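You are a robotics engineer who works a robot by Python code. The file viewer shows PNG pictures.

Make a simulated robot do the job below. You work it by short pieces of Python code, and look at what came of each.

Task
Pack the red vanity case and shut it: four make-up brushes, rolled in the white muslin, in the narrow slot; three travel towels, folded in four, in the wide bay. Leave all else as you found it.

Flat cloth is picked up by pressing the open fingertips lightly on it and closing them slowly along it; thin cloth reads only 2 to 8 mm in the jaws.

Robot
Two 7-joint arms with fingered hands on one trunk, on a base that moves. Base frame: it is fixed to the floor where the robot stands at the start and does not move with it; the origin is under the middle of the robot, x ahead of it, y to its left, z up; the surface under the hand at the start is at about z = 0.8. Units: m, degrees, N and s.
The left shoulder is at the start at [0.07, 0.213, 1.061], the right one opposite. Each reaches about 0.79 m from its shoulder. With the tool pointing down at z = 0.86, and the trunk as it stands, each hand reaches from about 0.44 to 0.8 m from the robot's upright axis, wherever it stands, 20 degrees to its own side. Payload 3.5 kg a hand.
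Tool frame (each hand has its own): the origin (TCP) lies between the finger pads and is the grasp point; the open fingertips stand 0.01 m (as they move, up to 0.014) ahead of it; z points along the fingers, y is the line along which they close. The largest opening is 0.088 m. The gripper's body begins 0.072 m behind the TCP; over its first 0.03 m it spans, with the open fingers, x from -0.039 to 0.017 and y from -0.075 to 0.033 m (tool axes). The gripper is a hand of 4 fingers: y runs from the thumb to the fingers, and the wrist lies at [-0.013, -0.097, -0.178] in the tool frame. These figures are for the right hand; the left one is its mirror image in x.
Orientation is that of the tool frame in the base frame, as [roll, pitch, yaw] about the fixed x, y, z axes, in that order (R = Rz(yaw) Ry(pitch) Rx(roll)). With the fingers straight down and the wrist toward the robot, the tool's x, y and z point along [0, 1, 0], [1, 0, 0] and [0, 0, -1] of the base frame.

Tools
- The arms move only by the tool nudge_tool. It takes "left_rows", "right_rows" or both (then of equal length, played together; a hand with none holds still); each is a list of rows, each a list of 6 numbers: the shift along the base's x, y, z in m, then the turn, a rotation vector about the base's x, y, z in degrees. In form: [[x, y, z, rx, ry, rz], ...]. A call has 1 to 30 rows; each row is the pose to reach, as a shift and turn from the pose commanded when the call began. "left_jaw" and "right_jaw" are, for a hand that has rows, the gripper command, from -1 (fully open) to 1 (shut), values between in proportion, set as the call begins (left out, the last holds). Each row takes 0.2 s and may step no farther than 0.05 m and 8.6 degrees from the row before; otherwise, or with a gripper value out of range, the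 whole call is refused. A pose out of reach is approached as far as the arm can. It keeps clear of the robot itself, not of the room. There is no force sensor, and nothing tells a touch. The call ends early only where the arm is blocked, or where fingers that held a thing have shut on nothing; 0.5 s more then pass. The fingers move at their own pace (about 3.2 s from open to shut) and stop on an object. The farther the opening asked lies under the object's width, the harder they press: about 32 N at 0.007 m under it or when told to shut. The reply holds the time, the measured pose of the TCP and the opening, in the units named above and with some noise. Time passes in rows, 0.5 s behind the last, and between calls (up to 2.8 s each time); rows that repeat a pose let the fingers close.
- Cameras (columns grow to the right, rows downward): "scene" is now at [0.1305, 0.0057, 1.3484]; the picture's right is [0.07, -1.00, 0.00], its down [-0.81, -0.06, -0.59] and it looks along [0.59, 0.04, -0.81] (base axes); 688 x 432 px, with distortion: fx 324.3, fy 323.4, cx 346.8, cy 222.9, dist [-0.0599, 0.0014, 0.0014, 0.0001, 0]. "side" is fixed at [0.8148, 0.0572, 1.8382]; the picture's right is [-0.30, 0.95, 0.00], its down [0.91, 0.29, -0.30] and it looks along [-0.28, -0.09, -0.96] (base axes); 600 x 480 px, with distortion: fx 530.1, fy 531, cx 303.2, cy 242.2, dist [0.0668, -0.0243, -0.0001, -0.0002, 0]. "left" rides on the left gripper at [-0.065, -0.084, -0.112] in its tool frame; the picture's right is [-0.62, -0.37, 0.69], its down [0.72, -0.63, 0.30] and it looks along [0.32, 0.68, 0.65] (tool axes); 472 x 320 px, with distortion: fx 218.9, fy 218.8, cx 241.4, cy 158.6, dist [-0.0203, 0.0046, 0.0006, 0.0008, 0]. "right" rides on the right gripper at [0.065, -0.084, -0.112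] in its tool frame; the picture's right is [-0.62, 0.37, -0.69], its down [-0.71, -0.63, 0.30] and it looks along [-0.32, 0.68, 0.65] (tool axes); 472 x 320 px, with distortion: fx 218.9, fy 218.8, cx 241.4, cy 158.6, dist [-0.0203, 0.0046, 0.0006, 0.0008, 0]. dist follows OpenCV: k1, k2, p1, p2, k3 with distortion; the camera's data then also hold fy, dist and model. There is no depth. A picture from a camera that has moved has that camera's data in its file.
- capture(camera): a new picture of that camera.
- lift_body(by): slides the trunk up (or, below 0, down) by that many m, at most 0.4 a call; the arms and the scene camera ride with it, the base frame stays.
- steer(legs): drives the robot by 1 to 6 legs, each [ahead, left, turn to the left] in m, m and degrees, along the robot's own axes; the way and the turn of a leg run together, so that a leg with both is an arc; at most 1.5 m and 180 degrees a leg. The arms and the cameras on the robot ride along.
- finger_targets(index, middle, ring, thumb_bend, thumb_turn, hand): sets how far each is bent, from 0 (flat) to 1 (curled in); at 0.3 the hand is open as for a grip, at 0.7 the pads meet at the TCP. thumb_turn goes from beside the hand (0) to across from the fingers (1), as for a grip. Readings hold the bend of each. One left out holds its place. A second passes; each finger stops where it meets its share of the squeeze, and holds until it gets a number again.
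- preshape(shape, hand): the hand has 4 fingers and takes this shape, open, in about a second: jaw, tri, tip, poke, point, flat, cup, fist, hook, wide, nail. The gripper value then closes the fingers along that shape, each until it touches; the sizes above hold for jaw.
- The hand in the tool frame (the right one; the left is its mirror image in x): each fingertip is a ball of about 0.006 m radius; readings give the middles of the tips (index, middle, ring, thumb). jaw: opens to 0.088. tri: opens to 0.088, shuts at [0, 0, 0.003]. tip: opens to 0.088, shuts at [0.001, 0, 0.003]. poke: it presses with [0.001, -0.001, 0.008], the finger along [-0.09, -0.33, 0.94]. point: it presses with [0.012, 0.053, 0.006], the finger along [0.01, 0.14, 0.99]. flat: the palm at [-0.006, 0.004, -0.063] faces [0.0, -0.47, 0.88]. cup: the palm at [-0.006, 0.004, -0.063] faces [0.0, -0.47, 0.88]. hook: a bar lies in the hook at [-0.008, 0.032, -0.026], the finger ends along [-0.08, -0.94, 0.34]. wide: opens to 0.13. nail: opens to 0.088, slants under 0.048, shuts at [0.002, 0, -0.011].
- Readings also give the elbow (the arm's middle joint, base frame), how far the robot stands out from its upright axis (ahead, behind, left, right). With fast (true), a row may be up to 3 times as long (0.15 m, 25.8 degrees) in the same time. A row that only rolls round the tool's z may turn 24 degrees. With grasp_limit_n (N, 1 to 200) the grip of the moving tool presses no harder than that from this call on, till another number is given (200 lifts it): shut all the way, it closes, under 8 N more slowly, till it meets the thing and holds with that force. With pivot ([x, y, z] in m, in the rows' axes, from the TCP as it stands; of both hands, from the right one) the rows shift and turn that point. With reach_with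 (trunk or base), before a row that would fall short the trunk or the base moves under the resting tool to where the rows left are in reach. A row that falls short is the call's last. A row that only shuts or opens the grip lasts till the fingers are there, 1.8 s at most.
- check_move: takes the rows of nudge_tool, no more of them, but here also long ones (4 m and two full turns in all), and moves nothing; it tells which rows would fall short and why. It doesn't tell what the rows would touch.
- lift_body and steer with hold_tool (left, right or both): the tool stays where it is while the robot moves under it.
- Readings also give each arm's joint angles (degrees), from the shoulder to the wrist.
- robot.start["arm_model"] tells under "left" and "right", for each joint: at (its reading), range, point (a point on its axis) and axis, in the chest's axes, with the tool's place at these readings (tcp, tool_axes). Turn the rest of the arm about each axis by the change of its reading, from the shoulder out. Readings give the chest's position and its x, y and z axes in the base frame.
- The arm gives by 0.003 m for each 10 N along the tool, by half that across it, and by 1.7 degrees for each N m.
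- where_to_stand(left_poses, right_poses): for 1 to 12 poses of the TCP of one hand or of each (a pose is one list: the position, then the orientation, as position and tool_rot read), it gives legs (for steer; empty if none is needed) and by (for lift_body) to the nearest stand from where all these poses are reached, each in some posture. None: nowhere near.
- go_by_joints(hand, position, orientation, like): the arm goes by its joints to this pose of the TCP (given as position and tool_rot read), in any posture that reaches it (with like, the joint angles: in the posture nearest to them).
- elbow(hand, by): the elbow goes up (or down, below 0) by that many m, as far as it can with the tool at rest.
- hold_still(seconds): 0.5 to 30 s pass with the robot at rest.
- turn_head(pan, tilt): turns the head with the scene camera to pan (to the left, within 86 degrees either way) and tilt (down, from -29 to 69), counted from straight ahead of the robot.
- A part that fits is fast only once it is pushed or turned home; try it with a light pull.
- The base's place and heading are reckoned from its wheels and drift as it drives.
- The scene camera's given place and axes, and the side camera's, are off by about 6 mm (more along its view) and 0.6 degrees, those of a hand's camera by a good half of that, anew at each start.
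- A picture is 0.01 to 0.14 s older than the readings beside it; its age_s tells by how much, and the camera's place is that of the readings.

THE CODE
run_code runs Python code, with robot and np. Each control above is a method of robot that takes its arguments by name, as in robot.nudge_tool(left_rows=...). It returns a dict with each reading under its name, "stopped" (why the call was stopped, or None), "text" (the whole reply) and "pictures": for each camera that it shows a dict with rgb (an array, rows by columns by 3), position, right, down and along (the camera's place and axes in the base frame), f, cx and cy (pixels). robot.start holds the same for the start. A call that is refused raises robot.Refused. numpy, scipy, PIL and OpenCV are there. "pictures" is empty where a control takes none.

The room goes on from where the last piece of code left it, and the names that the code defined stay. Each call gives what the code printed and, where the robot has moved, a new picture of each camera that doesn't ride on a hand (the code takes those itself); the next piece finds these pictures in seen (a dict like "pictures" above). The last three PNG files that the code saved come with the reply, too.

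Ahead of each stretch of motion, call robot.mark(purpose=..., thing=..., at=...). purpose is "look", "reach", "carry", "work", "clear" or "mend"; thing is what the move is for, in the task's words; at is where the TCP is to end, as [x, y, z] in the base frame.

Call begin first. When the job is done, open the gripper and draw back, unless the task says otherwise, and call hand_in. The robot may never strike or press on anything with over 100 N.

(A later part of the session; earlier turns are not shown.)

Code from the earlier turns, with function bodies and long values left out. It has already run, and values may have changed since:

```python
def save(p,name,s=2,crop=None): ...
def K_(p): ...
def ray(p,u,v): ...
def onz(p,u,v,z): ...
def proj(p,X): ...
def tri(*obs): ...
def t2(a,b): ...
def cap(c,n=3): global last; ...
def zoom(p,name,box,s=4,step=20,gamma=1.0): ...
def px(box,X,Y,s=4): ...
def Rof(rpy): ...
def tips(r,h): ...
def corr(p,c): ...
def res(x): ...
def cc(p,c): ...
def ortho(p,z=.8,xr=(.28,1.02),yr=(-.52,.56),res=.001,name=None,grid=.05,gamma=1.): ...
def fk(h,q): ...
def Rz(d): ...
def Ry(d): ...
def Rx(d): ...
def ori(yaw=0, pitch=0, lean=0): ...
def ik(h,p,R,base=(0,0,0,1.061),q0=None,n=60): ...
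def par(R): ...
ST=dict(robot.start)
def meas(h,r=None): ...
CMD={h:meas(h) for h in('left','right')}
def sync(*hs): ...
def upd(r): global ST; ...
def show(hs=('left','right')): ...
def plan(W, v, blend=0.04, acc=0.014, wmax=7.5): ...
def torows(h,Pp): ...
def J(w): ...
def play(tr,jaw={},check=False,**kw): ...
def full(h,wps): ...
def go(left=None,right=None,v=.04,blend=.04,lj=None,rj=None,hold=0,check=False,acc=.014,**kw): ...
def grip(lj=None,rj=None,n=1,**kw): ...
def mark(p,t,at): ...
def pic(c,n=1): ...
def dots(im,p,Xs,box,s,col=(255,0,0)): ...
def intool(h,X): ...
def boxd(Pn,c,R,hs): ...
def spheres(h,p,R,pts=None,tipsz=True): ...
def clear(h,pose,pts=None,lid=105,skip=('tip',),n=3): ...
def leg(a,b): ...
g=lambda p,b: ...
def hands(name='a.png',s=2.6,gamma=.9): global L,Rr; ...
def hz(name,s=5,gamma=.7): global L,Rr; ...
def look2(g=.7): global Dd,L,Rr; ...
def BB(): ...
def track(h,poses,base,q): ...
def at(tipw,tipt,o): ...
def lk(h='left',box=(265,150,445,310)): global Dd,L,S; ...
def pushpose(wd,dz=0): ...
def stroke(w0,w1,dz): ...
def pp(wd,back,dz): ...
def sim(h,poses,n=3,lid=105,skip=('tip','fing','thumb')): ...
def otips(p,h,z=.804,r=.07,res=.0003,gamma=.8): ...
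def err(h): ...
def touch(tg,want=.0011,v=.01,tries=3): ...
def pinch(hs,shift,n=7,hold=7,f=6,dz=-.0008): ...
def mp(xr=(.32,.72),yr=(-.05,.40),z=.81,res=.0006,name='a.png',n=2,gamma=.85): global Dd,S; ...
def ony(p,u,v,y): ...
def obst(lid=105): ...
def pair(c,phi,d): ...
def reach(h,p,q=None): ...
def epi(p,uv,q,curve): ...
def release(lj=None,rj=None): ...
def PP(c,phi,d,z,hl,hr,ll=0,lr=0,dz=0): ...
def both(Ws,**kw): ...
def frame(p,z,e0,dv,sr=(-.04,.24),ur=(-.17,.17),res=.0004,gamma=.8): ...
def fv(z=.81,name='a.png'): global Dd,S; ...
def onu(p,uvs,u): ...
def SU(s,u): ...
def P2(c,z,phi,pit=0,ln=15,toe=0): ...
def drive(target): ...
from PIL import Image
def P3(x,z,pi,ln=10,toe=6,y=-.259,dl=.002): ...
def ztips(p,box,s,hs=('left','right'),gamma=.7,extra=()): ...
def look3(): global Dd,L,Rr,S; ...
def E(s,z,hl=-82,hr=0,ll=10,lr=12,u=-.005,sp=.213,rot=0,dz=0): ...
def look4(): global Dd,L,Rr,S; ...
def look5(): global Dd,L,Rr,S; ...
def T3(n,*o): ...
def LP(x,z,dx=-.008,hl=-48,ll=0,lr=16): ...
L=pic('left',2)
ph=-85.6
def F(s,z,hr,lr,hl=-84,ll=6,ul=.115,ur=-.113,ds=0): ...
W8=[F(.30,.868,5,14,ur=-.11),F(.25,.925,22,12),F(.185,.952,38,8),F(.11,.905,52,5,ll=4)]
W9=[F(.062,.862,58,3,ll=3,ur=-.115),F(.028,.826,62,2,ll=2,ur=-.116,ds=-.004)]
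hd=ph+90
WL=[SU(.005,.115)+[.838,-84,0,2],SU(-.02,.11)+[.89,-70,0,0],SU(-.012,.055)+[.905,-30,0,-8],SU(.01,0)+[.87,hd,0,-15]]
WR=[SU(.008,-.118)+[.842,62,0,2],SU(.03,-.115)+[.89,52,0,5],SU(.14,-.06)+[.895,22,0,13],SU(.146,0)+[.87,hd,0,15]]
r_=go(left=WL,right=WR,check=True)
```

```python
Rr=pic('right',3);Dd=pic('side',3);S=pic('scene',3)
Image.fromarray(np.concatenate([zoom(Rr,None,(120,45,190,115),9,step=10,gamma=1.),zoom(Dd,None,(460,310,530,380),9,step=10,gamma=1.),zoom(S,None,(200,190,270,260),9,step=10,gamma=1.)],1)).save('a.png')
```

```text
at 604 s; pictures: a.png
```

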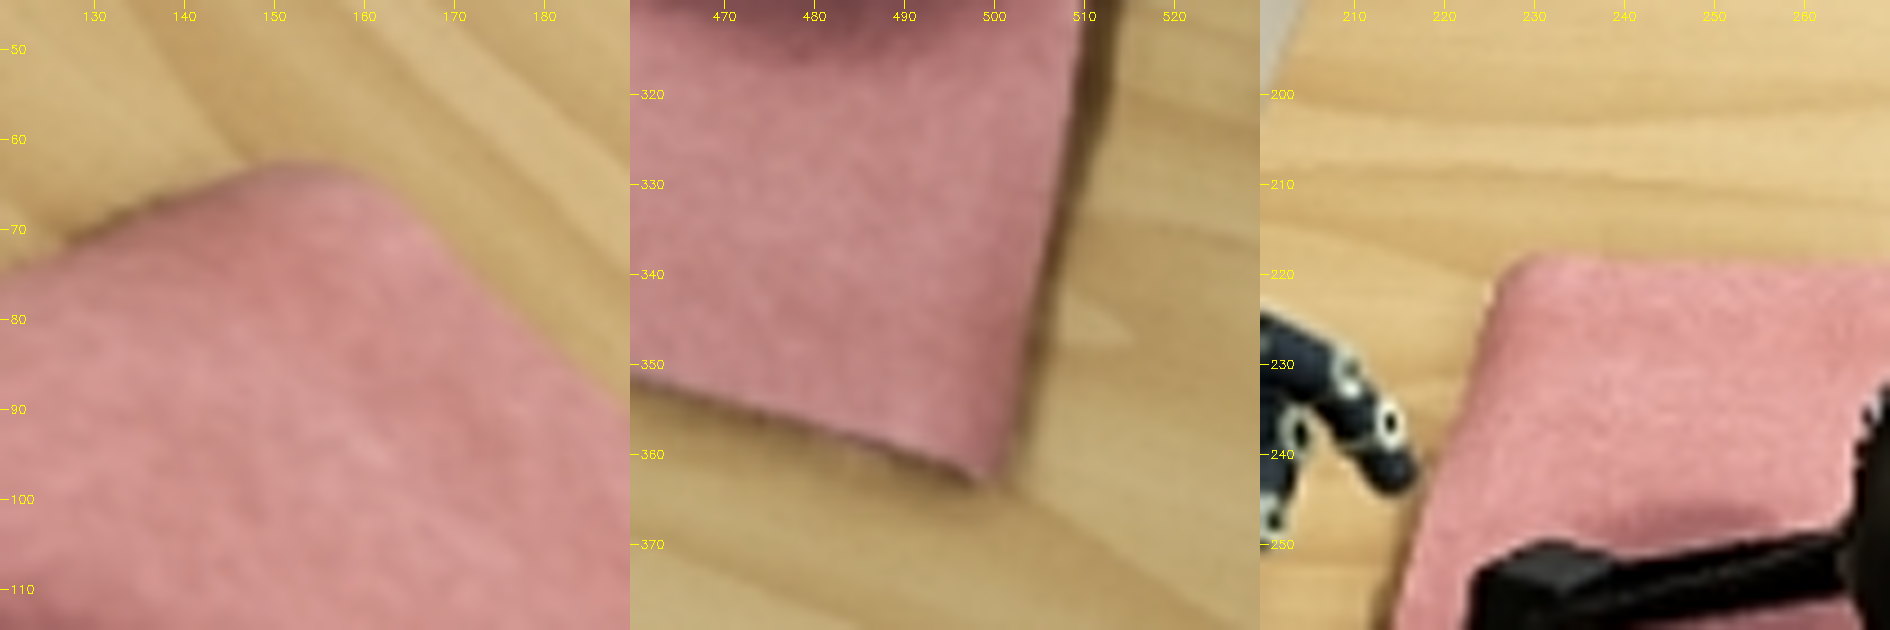

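```python
hd=ph+90-1.5
tl=SU(.015,.004);tr=SU(.150,-.002)
mark('reach','pink travel towel',tr+[.815])
go(left=[tl+[.835,hd,0,-15]],right=[tr+[.835,hd,0,15]],v=.025,lj=J(.052),rj=J(.052))
touch({'left':tl+[.816,hd,0,-15],'right':tr+[.815,hd,0,15]},v=.012)
mark('work','pink travel towel',tr+[.816])
pinch(['left','right'],0.0,n=6,hold=3,f=9,dz=0)
show(['left','right']);print(ST['left_fingertips'],ST['right_fingertips'])
fv(.81);hands('b.png')
```

```text
{'left': (np.float64(0.8187), np.float64(2.7)), 'right': (np.float64(0.8162), np.float64(1.2))}
left at [0.4917 0.3685 0.8189] [  3.   -0.4 -15.4] err [ 0.1 -1.4  2.9] w 0.0034 q [126.6, 55.2, 5.8, 117.7, -2.1, 20.6, -44.2]
right at [0.496  0.2354 0.8166] [ 3.1 -0.3 15.1] err [-0.   0.6  1.6] w 0.0026 q [79.7, -7.0, 80.3, 82.9, 60.2, 45.1, -7.9]
t 609.7 base [0.0318, 0.0764, 0.2] chest [0.0358, 0.0779, 1.1503] stopped None
[[-0.0038, 0.005, 0.0034], [0.0067, -0.0026, -0.0502], [0.0206, -0.0039, -0.0545], [-0.0001, -0.0151, 0.0028]] [[0.0025, 0.0029, 0.0035], [-0.0074, -0.0018, -0.0486], [-0.0214, -0.0042, -0.055], [-0.001, -0.0149, 0.0033]]
at 610 s; pictures: scene, side, a.png, b.png
```

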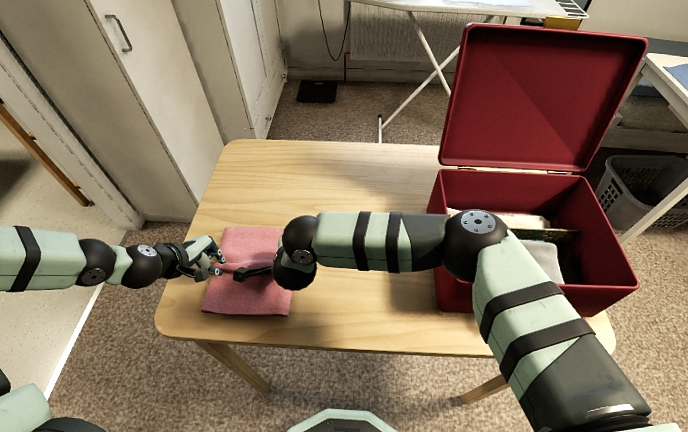

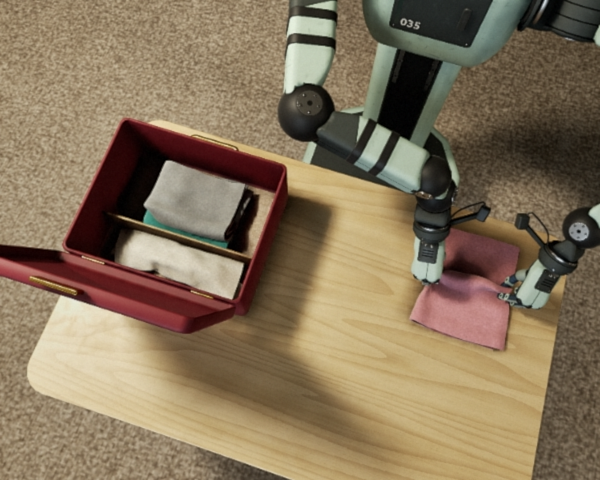

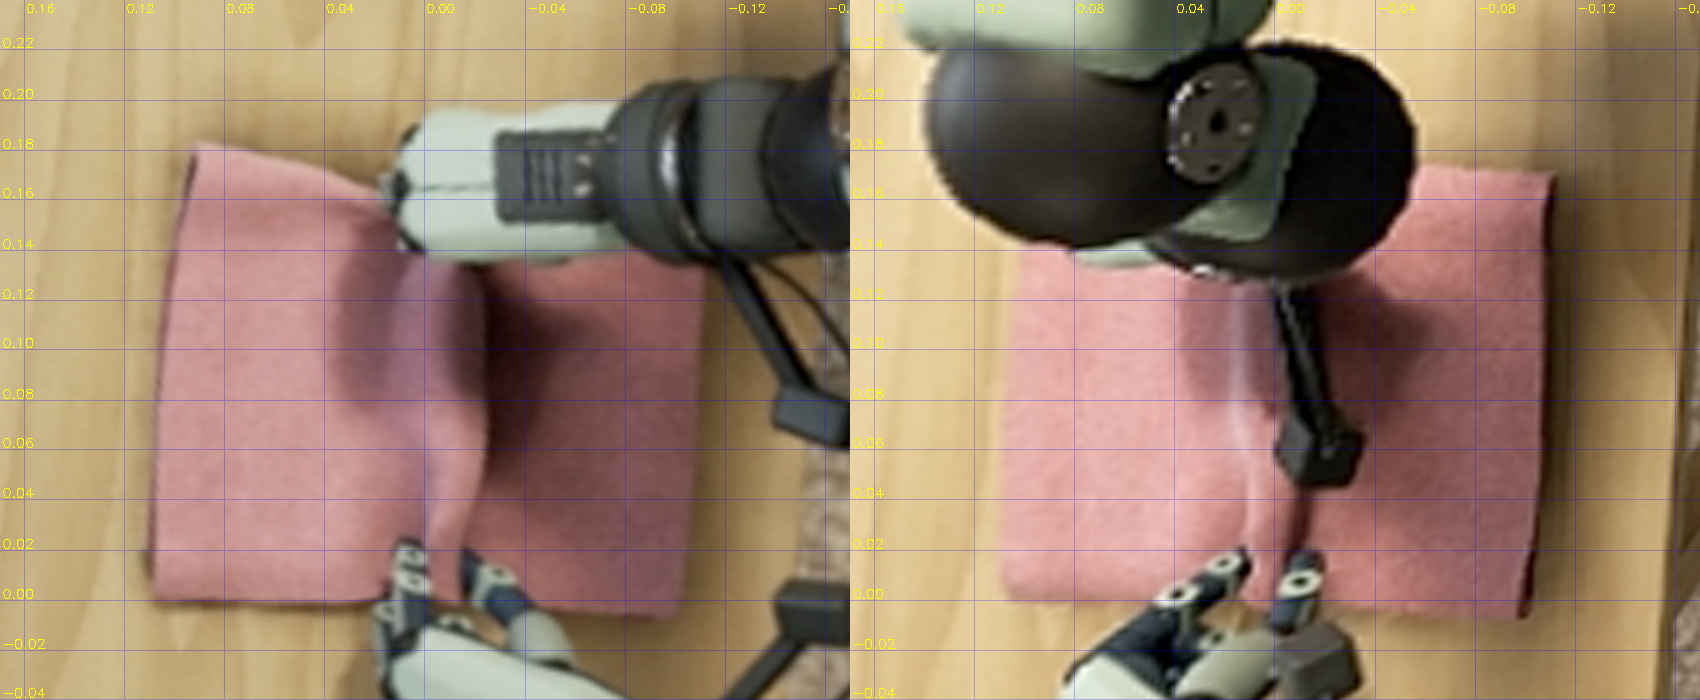

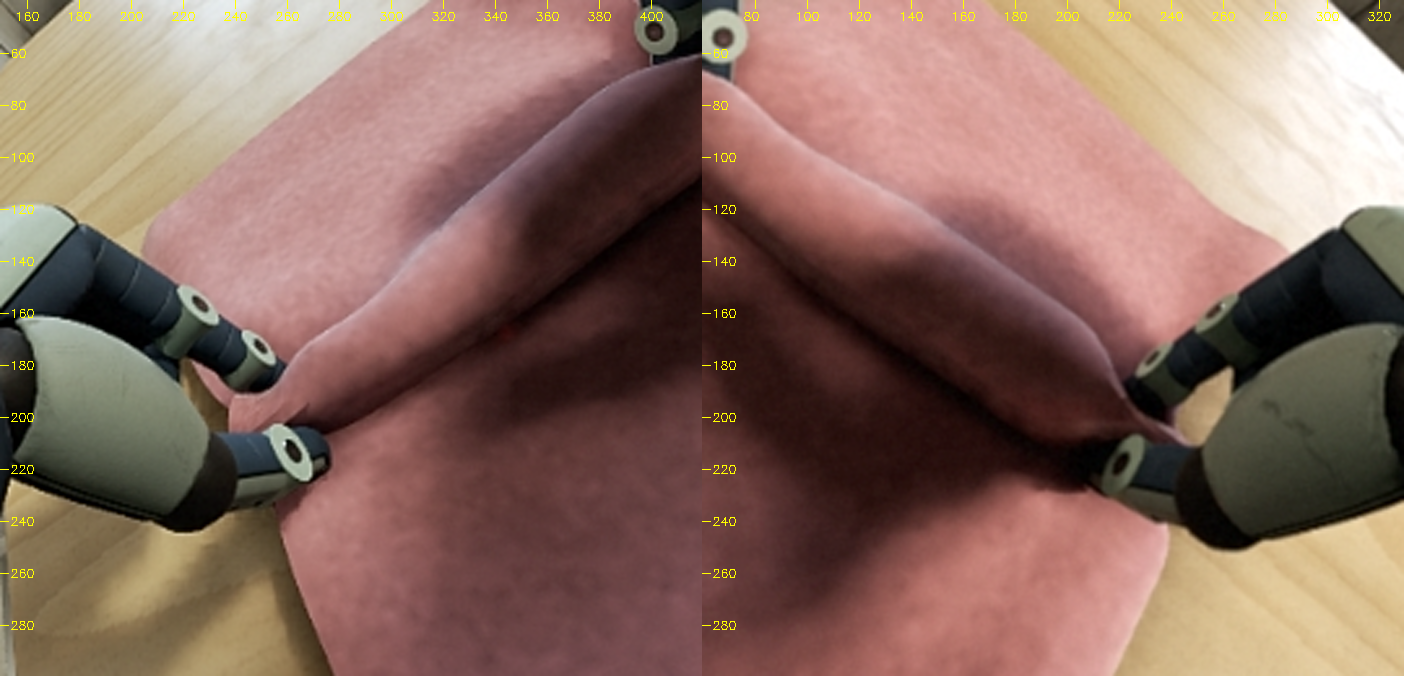

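```python
cm=(CMD['left'][:2]+CMD['right'][:2])/2
Ws=[P2(cm,.875,hd),P2(cm+[-.005,-.03],.98,2,5),P2((.44,.13),1.07,0,16,14,2),P2((.40,-.035),1.085,0,24,13,4)]
sim('right',[w[1] for w in Ws]);r_=both(Ws,check=True)
mark('carry','pink travel towel',[.54,-.326,.90])
if 'every row' in r_['text']: both(Ws,v=[.03,.035,.045,.045],blend=.05,acc=.01)
show(['left','right']);print(ST['left_fingertips'],ST['right_fingertips'],ST['right_elbow'])
hands('b.png')
```

```text
right [0.497, 0.235, 0.875, 2.9, 0.0, 15.0] e 0.0002 [85, -7, 87, 85, 71, 41, -3] elb [ 0.39 -0.07  1.12] (0.06, 'table', 'palm')
right [0.491, 0.205, 0.98, 2.0, 5.0, 15.0] e 0.0 [101, -2, 94, 92, 82, 22, 7] elb [ 0.39 -0.09  1.21] (0.129, 'table', 'palm')
right [0.44, 0.062, 1.07, 2.0, 16.0, 14.0] e 0.0 [120, 24, 94, 115, 82, -10, 10] elb [ 0.35 -0.23  1.29] (0.201, 'lwall', 'palm')
right [0.4, -0.103, 1.085, 4.0, 24.0, 13.0] e 0.0001 [135, 54, 81, 124, 82, -29, -12] elb [ 0.25 -0.36  1.29] (0.171, 'lwall', 'palm')
15 rows; every row is in reach
left fingertips at the last pose, as now bent (base frame): [[0.404, 0.027, 1.08], [0.418, 0.049, 1.129], [0.418, 0.064, 1.131], [0.385, 0.031, 1.089]]
right fingertips at the last pose, as now bent (base frame): [[0.402, -0.099, 1.081], [0.418, -0.119, 1.128], [0.418, -0.134, 1.131], [0.385, -0.104, 1.088]]
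left at [0.3994 0.0294 1.0857] [ -4.   23.9 -12.9] err [-0.6 -3.1  0.7] w 0.0 q [156.1, 5.9, 55.6, 113.1, 30.9, -34.6, 28.7]
right at [ 0.3997 -0.1034  1.0845] [ 4.  24.2 13. ] err [-0.3 -0.9 -0.5] w 0.0026 q [148.5, 51.4, 63.8, 125.9, 70.7, -31.6, -10.1]
t 613.9 base [0.0318, 0.0764, 0.2] chest [0.0364, 0.0744, 1.15] stopped None
[[-0.0019, 0.0009, 0.003], [0.0067, -0.0026, -0.0502], [0.0206, -0.0039, -0.0545], [0.0018, -0.0147, 0.0024]] [[0.0034, 0.0025, 0.0032], [-0.0074, -0.0018, -0.0486], [-0.0214, -0.0042, -0.055], [-0.0014, -0.0153, 0.0034]] [0.2209, -0.3521, 1.3182]
at 615 s; pictures: scene, side, b.png
```

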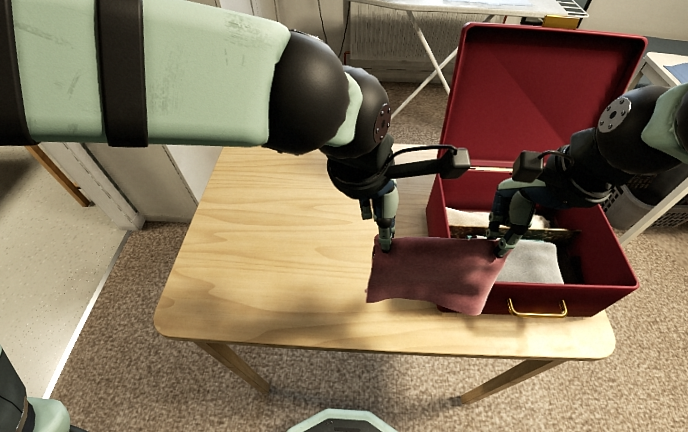

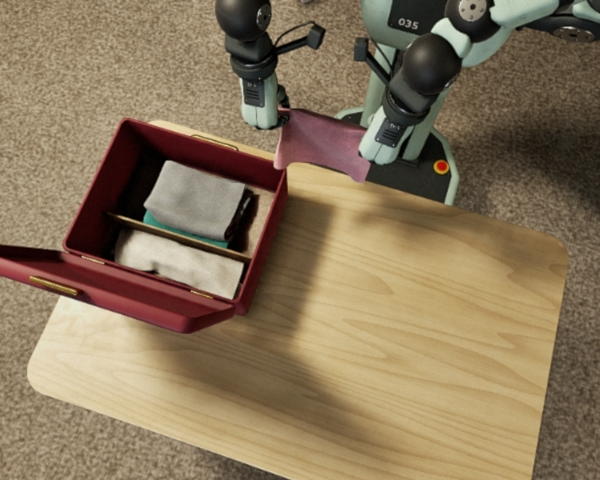

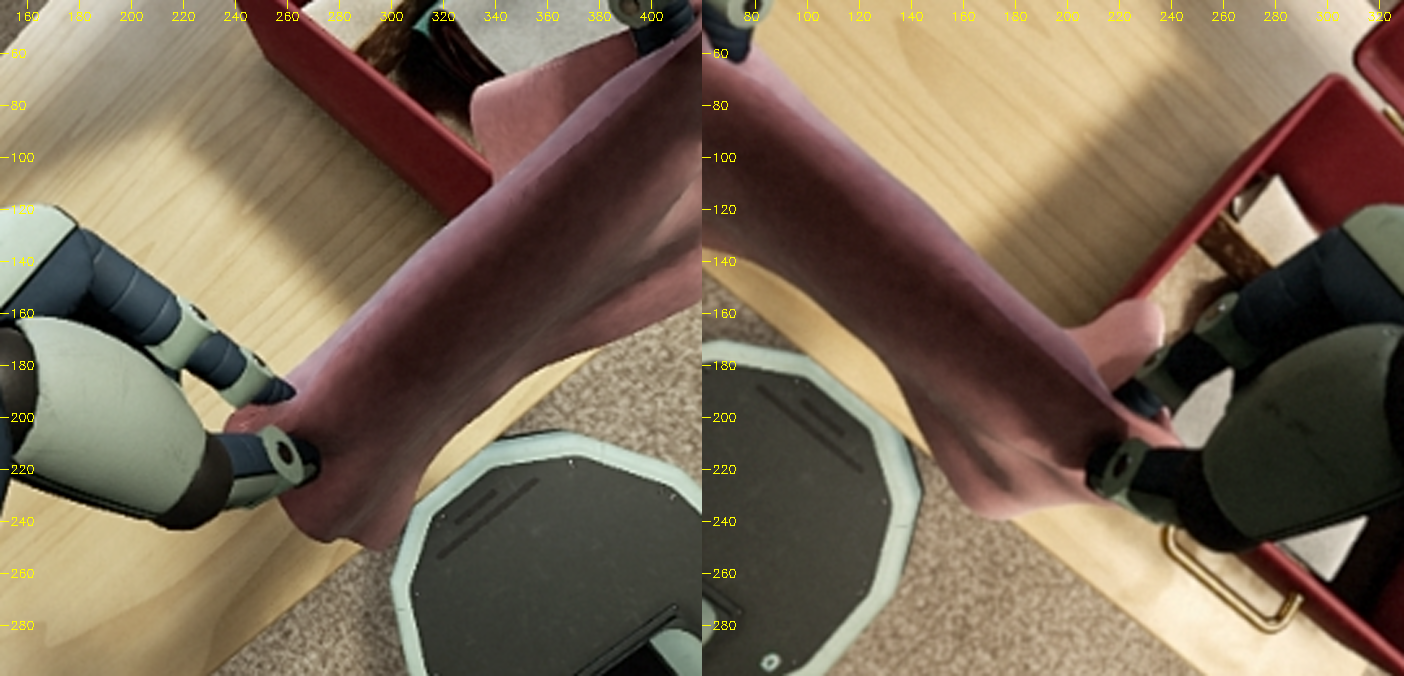

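```python
drive([.024,-.146,0])
show();print(ST['left_fingertips'],ST['right_fingertips'])
```

```text
steer: None [0.0231, -0.1488, -0.3]
left at [ 0.3902 -0.196   1.0857] [ -4.2  23.9 -12.9] err [0. 0. 0.] w 0.0 q [156.1, 6.0, 55.6, 113.2, 30.9, -34.5, 28.7]
right at [ 0.3898 -0.329   1.0845] [ 3.8 24.2 13. ] err [0. 0. 0.] w 0.0026 q [148.5, 51.4, 63.8, 125.9, 70.7, -31.6, -10.0]
t 619.1 base [0.0231, -0.1488, -0.3] chest [0.0269, -0.1499, 1.1501] stopped None
[[-0.0019, 0.0009, 0.003], [0.0067, -0.0026, -0.0502], [0.0206, -0.0039, -0.0545], [0.0018, -0.0147, 0.0024]] [[0.0034, 0.0025, 0.0032], [-0.0074, -0.0018, -0.0486], [-0.0214, -0.0042, -0.055], [-0.0014, -0.0153, 0.0034]]
at 619 s; pictures: scene, side
```

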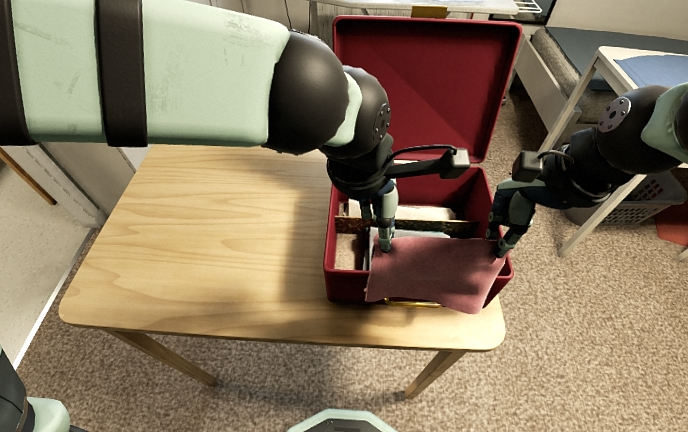

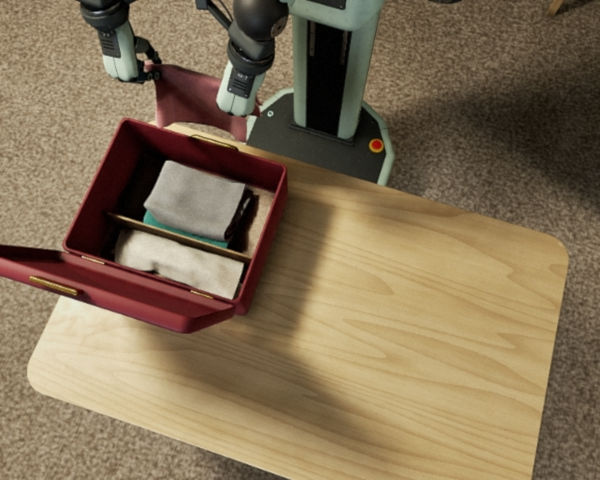

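```python
S=pic('scene',2);Dd=pic('side',2);hands('b.png')
Image.fromarray(np.concatenate([ztips(S,(310,130,530,330),4,gamma=.6),ztips(Dd,(100,30,300,230),4,gamma=.7)],1)).save('a.png')
```

```text
at 620 s; pictures: b.png, a.png
```

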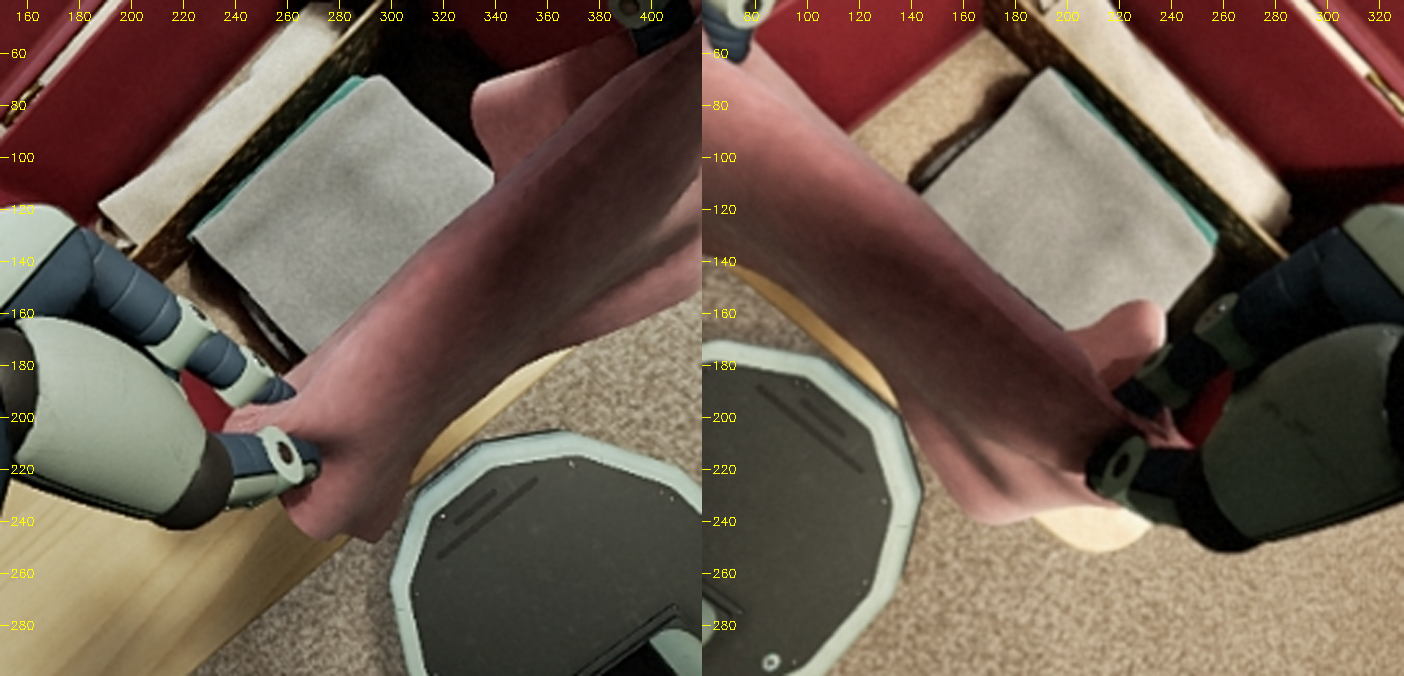

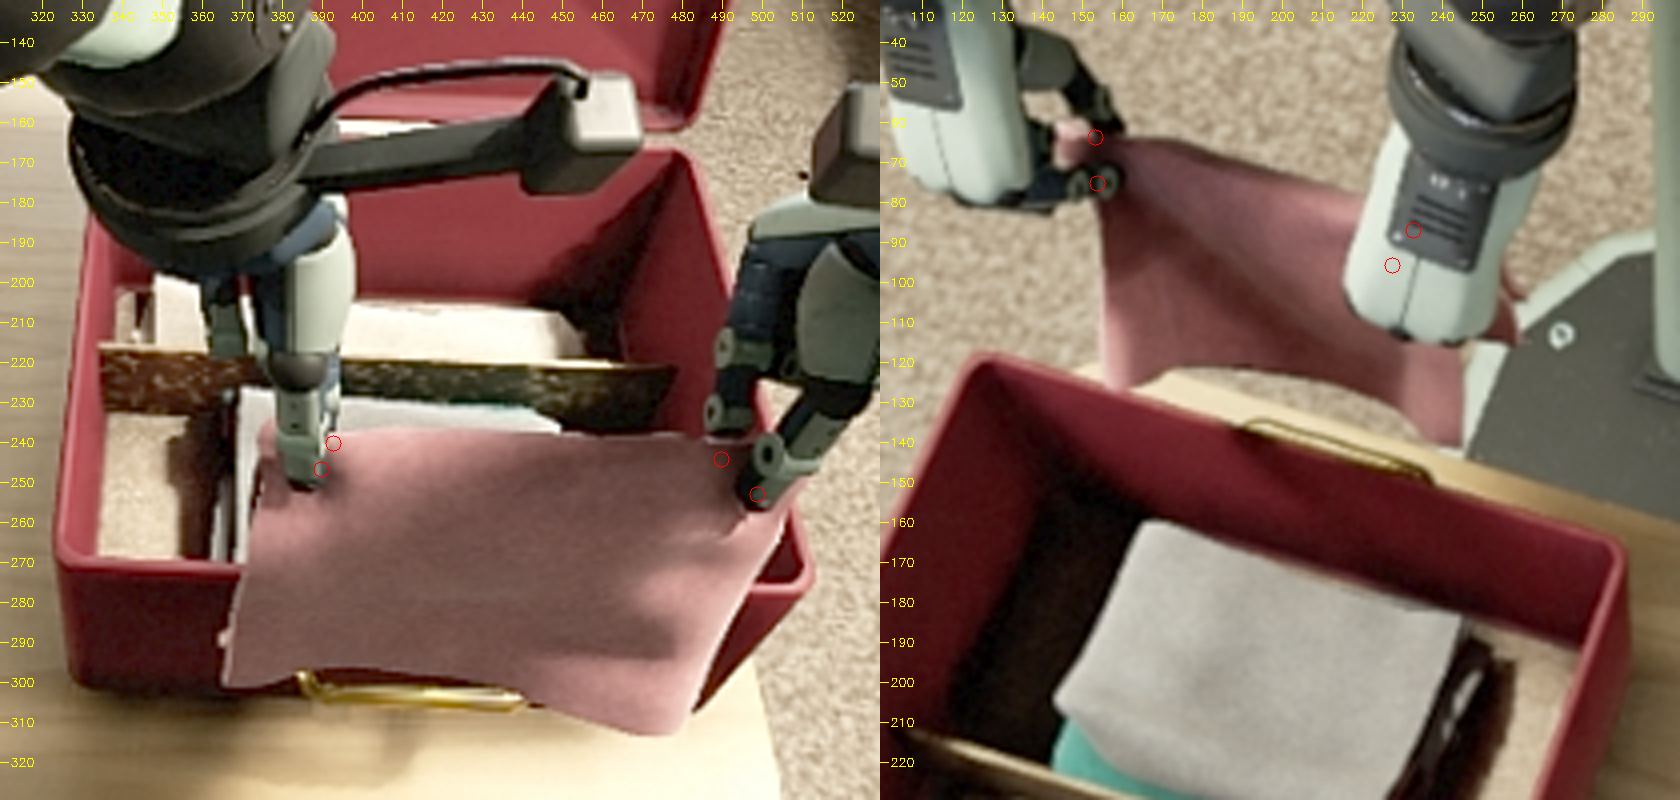

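```python
print(onz(S,323.5,269.5,.94),onz(S,513,274.5,.94),tri((Dd,160,127),(Rr,229,155),(L,331,77)))
D2=.134
Wa=[P2((.365,-.272),1.055,0,31,13,4),P2((.364,-.278),.982,0,32,12,5),P2((.395,-.255),.978,0,31,12,5),P2((.425,-.248),.982,0,30,12,5),P2((.46,-.25),.978,0,30,12,5)]
sim('left',[w[0] for w in Wa],skip=());r_=both(Wa,check=True)
if 'every row' in r_['text']:
    both(Wa,v=[.028,.028,.02,.02,.02],blend=.018,acc=.008);show();look4()
```

```text
[ 0.41818598 -0.09717027  0.94      ] [ 0.42438071 -0.42204333  0.94      ] (array([ 0.4412, -0.319 ,  1.0055]), [0.0035, 0.0027, 0.0015])
left [0.365, -0.205, 1.055, -4.0, 31.0, -13.0] e 0.0001 [151, 4, 56, 114, 29, -35, 32] elb [0.25 0.06 1.4 ] (0.107, 'front', 'fing')
left [0.364, -0.211, 0.982, -5.0, 32.0, -12.0] e 0.0 [142, -1, 53, 115, 28, -25, 31] elb [0.29 0.03 1.37] (0.035, 'front', 'fing')
left [0.395, -0.188, 0.978, -5.0, 31.0, -12.0] e 0.0001 [141, 1, 48, 113, 27, -25, 25] elb [0.29 0.05 1.37] (0.03, 'front', 'fing')
left [0.425, -0.181, 0.982, -5.0, 30.0, -12.0] e 0.0001 [140, 1, 46, 108, 27, -27, 21] elb [0.3  0.05 1.36] (0.032, 'front', 'fing')
left [0.46, -0.183, 0.978, -5.0, 30.0, -12.0] e 0.0001 [136, -1, 43, 99, 26, -30, 17] elb [0.31 0.04 1.35] (0.042, 'front', 'tip')
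8 rows; every row is in reach
left fingertips at the last pose, as now bent (base frame): [[0.459, -0.183, 0.975], [0.483, -0.166, 1.019], [0.484, -0.151, 1.022], [0.445, -0.178, 0.982]]
right fingertips at the last pose, as now bent (base frame): [[0.46, -0.313, 0.975], [0.483, -0.332, 1.019], [0.484, -0.347, 1.023], [0.446, -0.319, 0.982]]
left at [ 0.4596 -0.1826  0.9775] [ -4.7  30.4 -11.7] err [-0.4  0.4 -0.5] w 0.0 q [137.2, -1.0, 42.9, 100.2, 25.8, -30.5, 18.0]
right at [ 0.4603 -0.3162  0.9774] [ 5.3 30.3 12.2] err [ 0.3  0.8 -0.6] w 0.0026 q [128.5, 40.4, 55.7, 110.0, 60.0, -22.1, -19.0]
t 622.1 base [0.0231, -0.1488, -0.3] chest [0.0282, -0.1493, 1.1502] stopped None
at 623 s; pictures: scene, side, a.png, b.png
```

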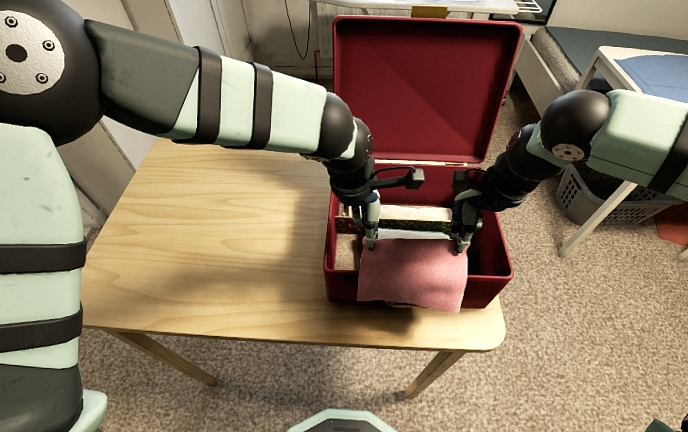

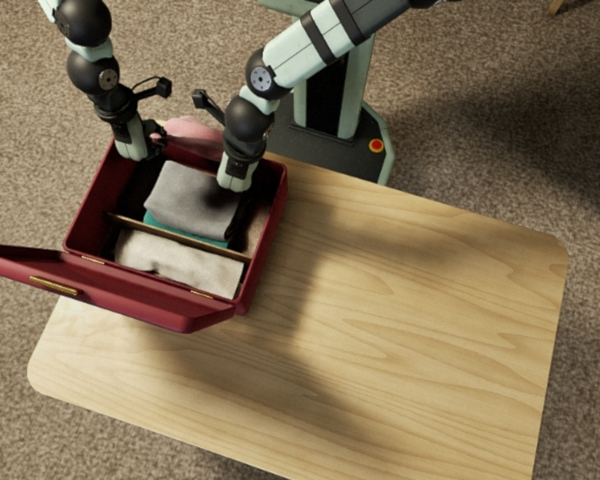

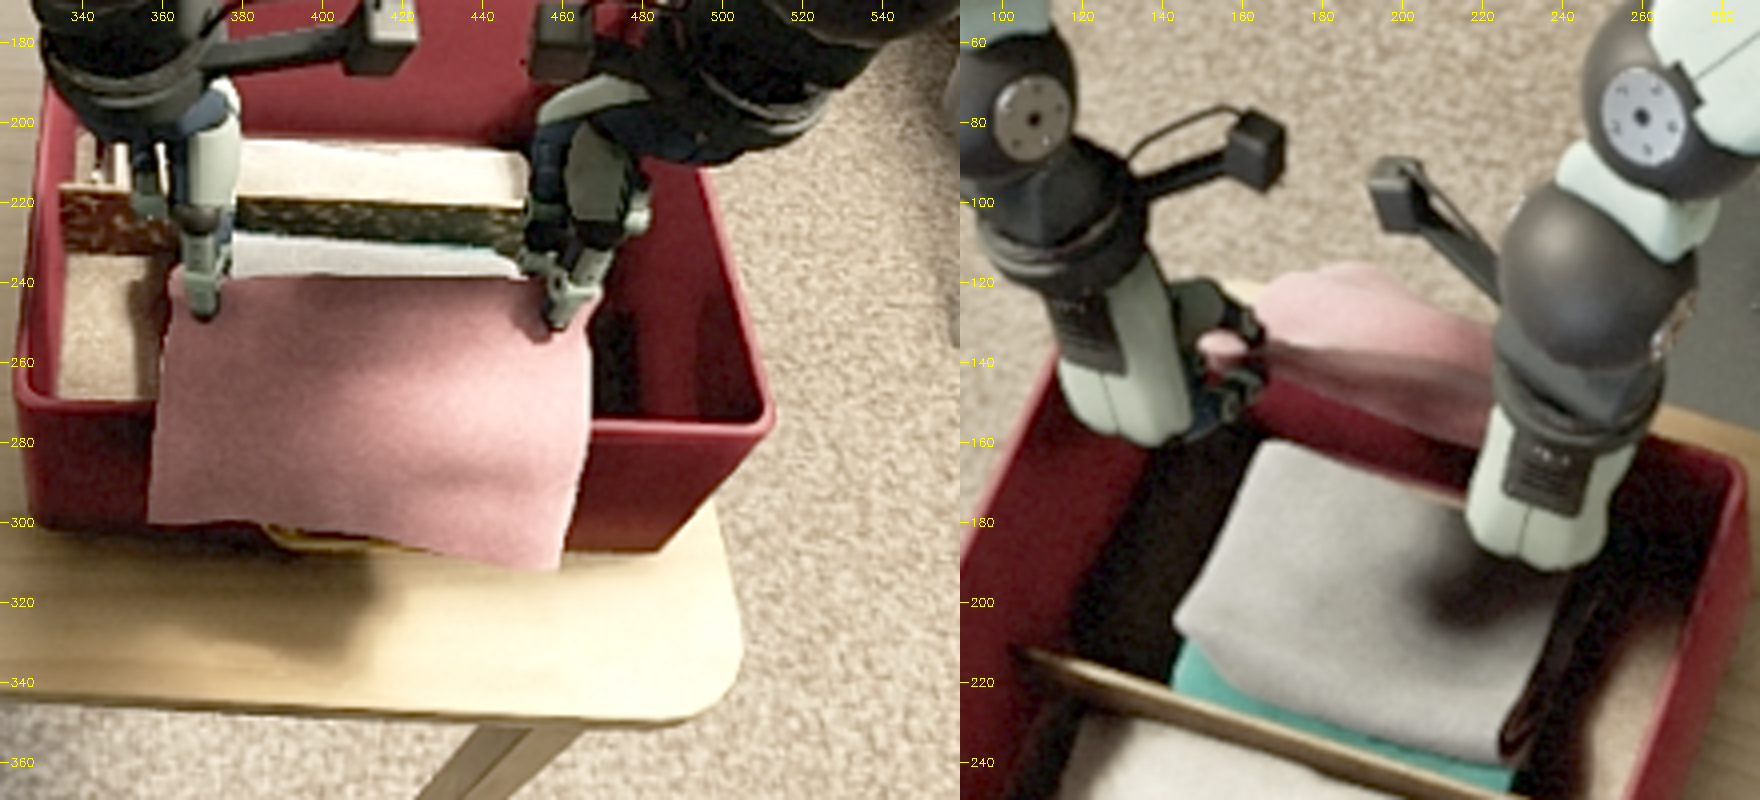

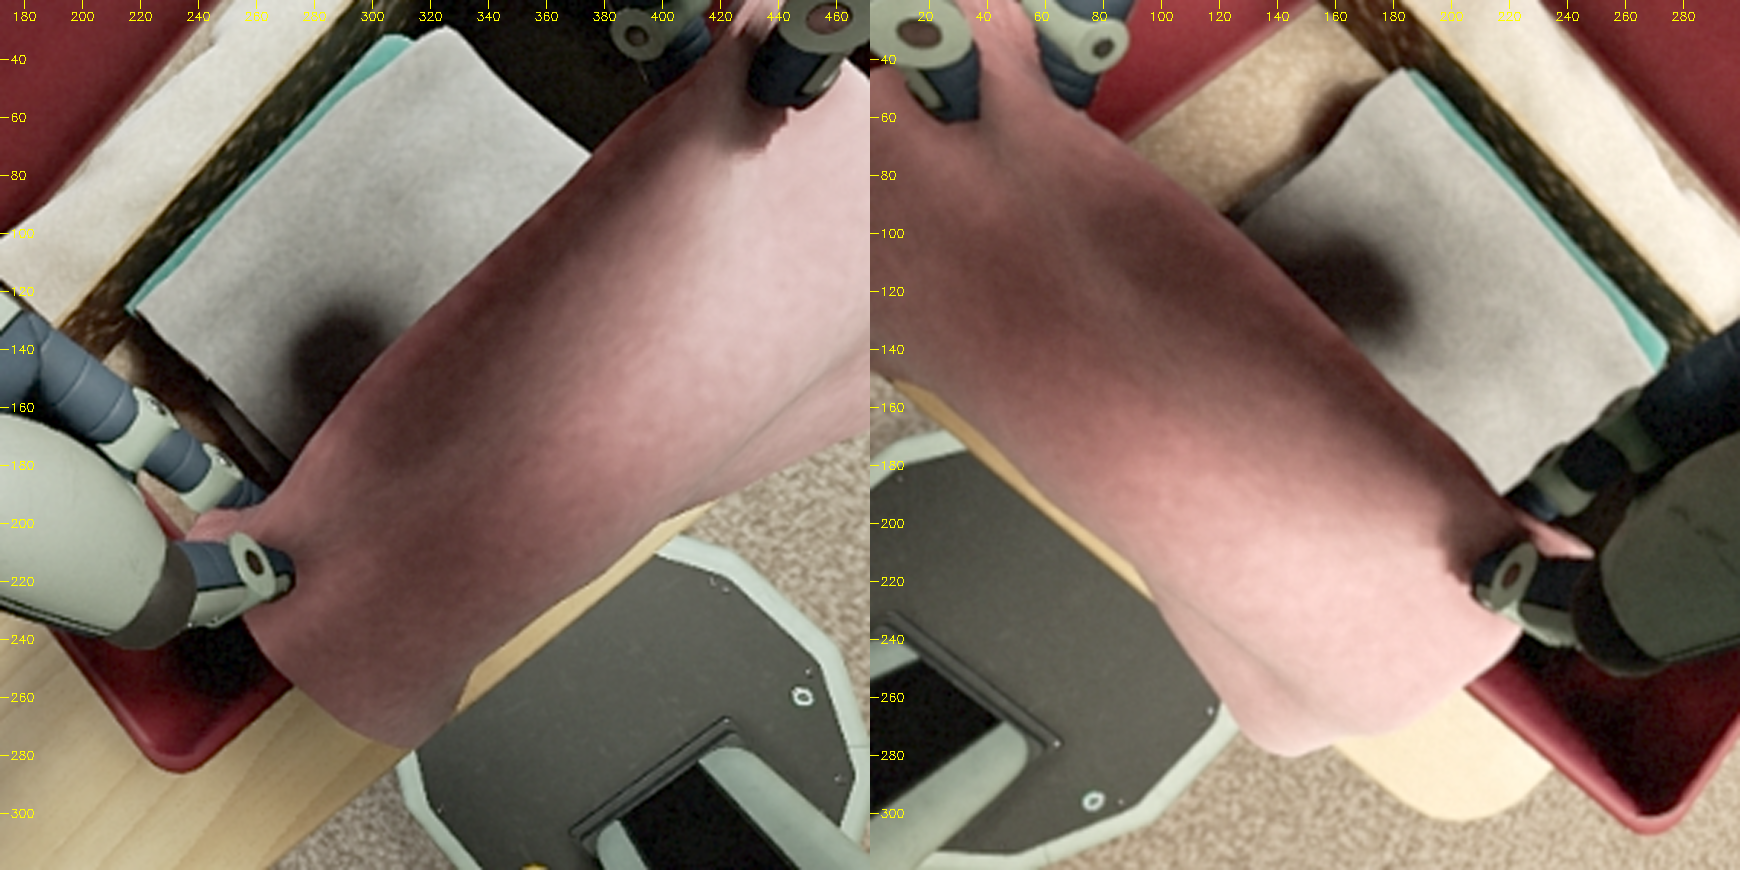

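```python
Wd=[P2((.485,-.255),.938,0,26,11,6),P2((.522,-.262),.903,0,8,9,6),P2((.546,-.264),.902,0,-4,9,6)]
sim('left',[w[0] for w in Wd],skip=());sim('right',[w[1] for w in Wd],skip=())
r_=both(Wd,check=True)
if 'every row' in r_['text']:
    both(Wd,v=[.022,.018,.012],blend=.02,acc=.008);show();look5()
```

```text
left [0.485, -0.188, 0.938, -6.0, 26.0, -11.0] e 0.0001 [131, -5, 39, 96, 24, -24, 15] elb [0.33 0.02 1.33] (0.052, 'front', 'tip')
left [0.522, -0.195, 0.903, -6.0, 8.0, -9.0] e 0.0 [128, -10, 36, 99, 25, 1, 16] elb [ 0.33 -0.01  1.31] (0.044, 'div', 'fing')
left [0.546, -0.197, 0.902, -6.0, -4.0, -9.0] e 0.0 [127, -12, 35, 102, 26, 16, 18] elb [ 0.33 -0.02  1.31] (0.042, 'div', 'fing')
right [0.485, -0.322, 0.938, 6.0, 26.0, 11.0] e 0.0001 [122, 39, 53, 106, 55, -14, -24] elb [ 0.31 -0.53  1.27] (0.052, 'front', 'tip')
right [0.522, -0.329, 0.903, 6.0, 8.0, 9.0] e 0.0 [118, 44, 51, 112, 43, 10, -29] elb [ 0.3  -0.55  1.24] (0.042, 'rwall', 'palm')
right [0.546, -0.331, 0.902, 6.0, -4.0, 9.0] e 0.0 [115, 48, 50, 115, 33, 23, -36] elb [ 0.29 -0.57  1.22] (0.04, 'rwall', 'palm')
8 rows; every row is in reach
left fingertips at the last pose, as now bent (base frame): [[0.547, -0.197, 0.899], [0.542, -0.18, 0.949], [0.541, -0.165, 0.952], [0.531, -0.192, 0.897]]
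right fingertips at the last pose, as now bent (base frame): [[0.548, -0.327, 0.899], [0.542, -0.346, 0.949], [0.542, -0.361, 0.952], [0.531, -0.333, 0.898]]
left at [ 0.5462 -0.1967  0.902 ] [-5.8 -3.8 -9. ] err [0.2 0.3 0. ] w 0.001 q [128.2, -12.5, 34.9, 102.4, 25.7, 15.8, 18.5]
right at [ 0.546  -0.3301  0.902 ] [ 5.8 -3.9  9.1] err [0.  0.9 0. ] w 0.0018 q [115.5, 49.0, 49.6, 116.6, 34.1, 23.8, -35.3]
t 626.3 base [0.0231, -0.1488, -0.3] chest [0.0282, -0.1497, 1.1505] stopped None
at 627 s; pictures: scene, side, a.png, b.png
```

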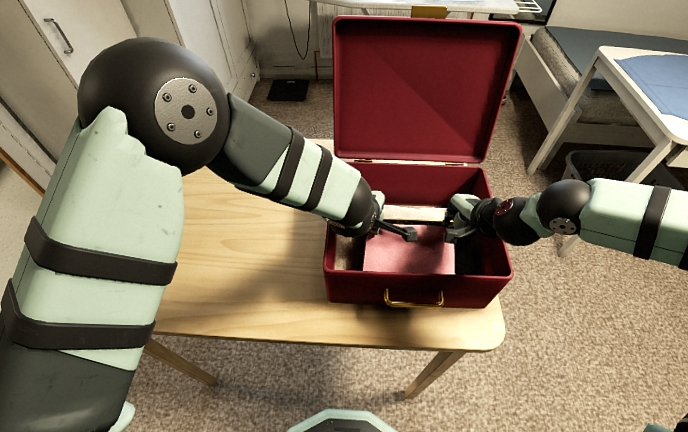

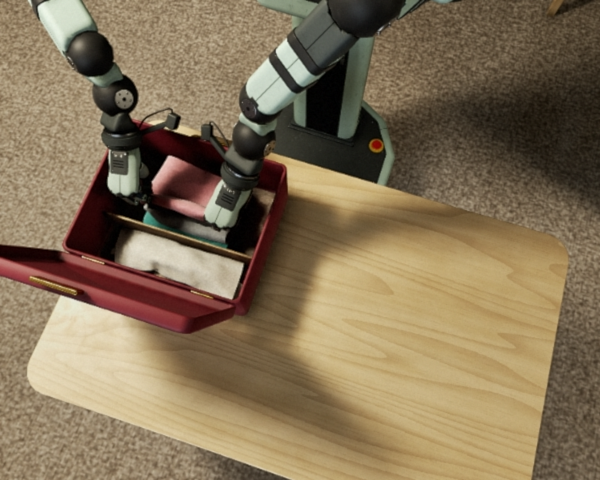

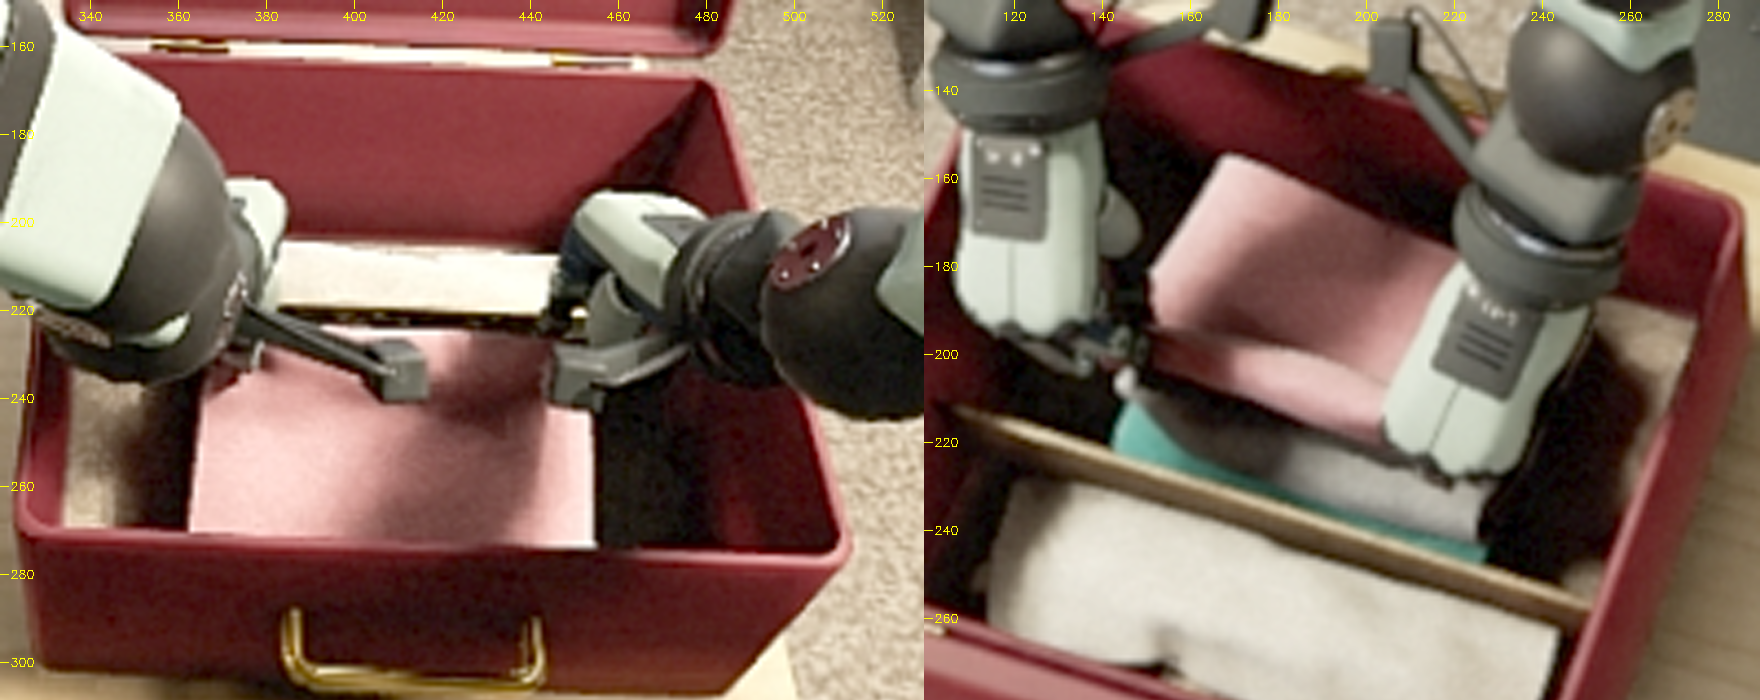

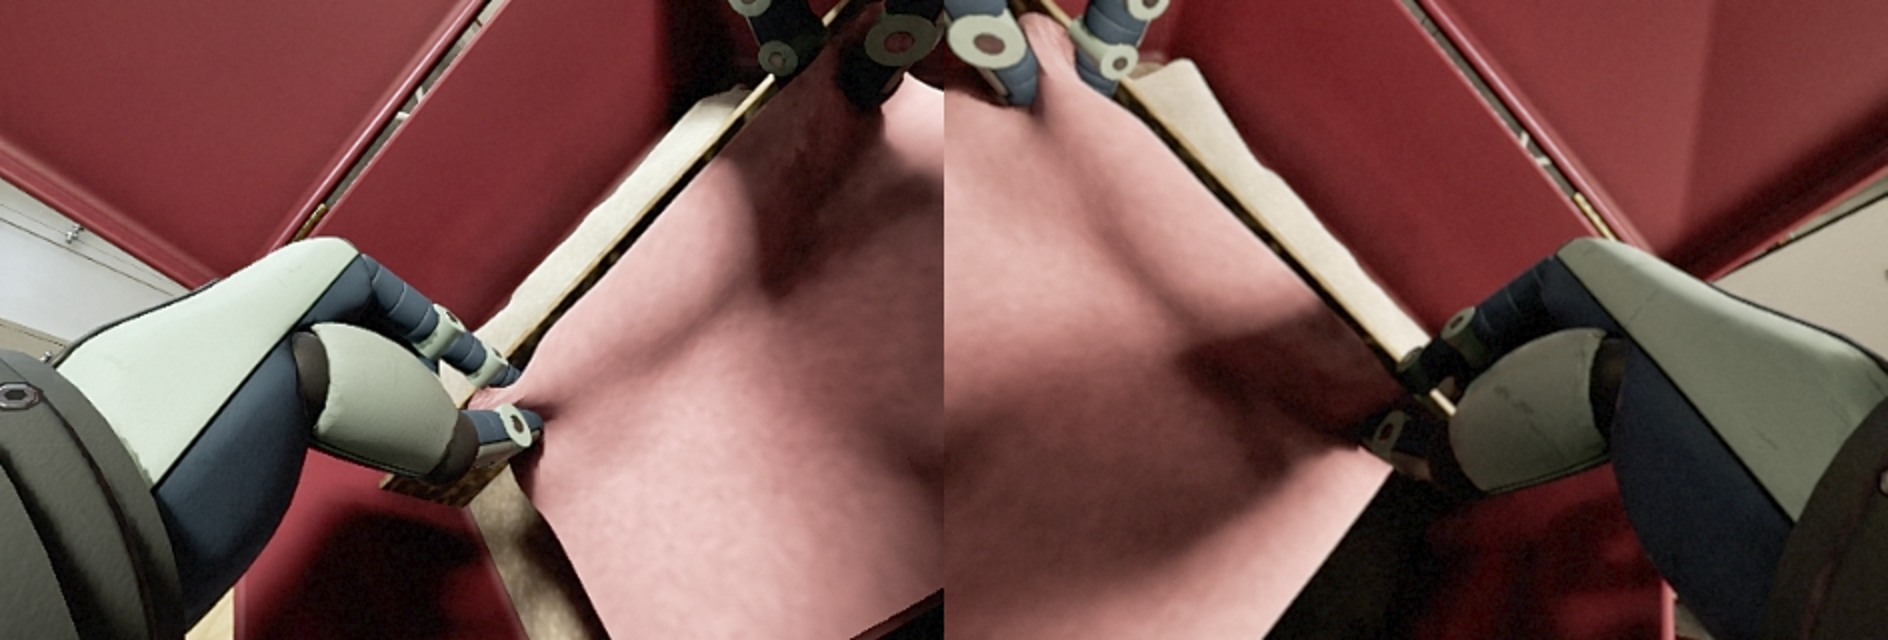

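```python
mark('clear','pink travel towel',[.49,-.355,1.05])
release(J(.038),J(.038))
both([P2((.542,-.264),.96,0,0,11,6),([.50,-.15,1.05,-4,6,-15],[.48,-.37,1.05,4,8,14])],v=[.025,.045])
show();look5()
```

```text
left at [ 0.4991 -0.1482  1.0496] [ -3.9   6.1 -14.9] err [-0.9  1.8 -0.4] w 0.0393 q [150.9, 7.7, 41.3, 113.9, 25.6, -9.2, 16.8]
right at [ 0.4798 -0.3697  1.0504] [ 3.9  7.8 14.1] err [-0.2  0.3  0.4] w 0.0387 q [142.8, 58.8, 55.8, 120.6, 60.6, -10.0, -25.0]
t 630.2 base [0.0231, -0.1488, -0.3] chest [0.0268, -0.1494, 1.1507] stopped None
at 630 s; pictures: scene, side, a.png, b.png
```

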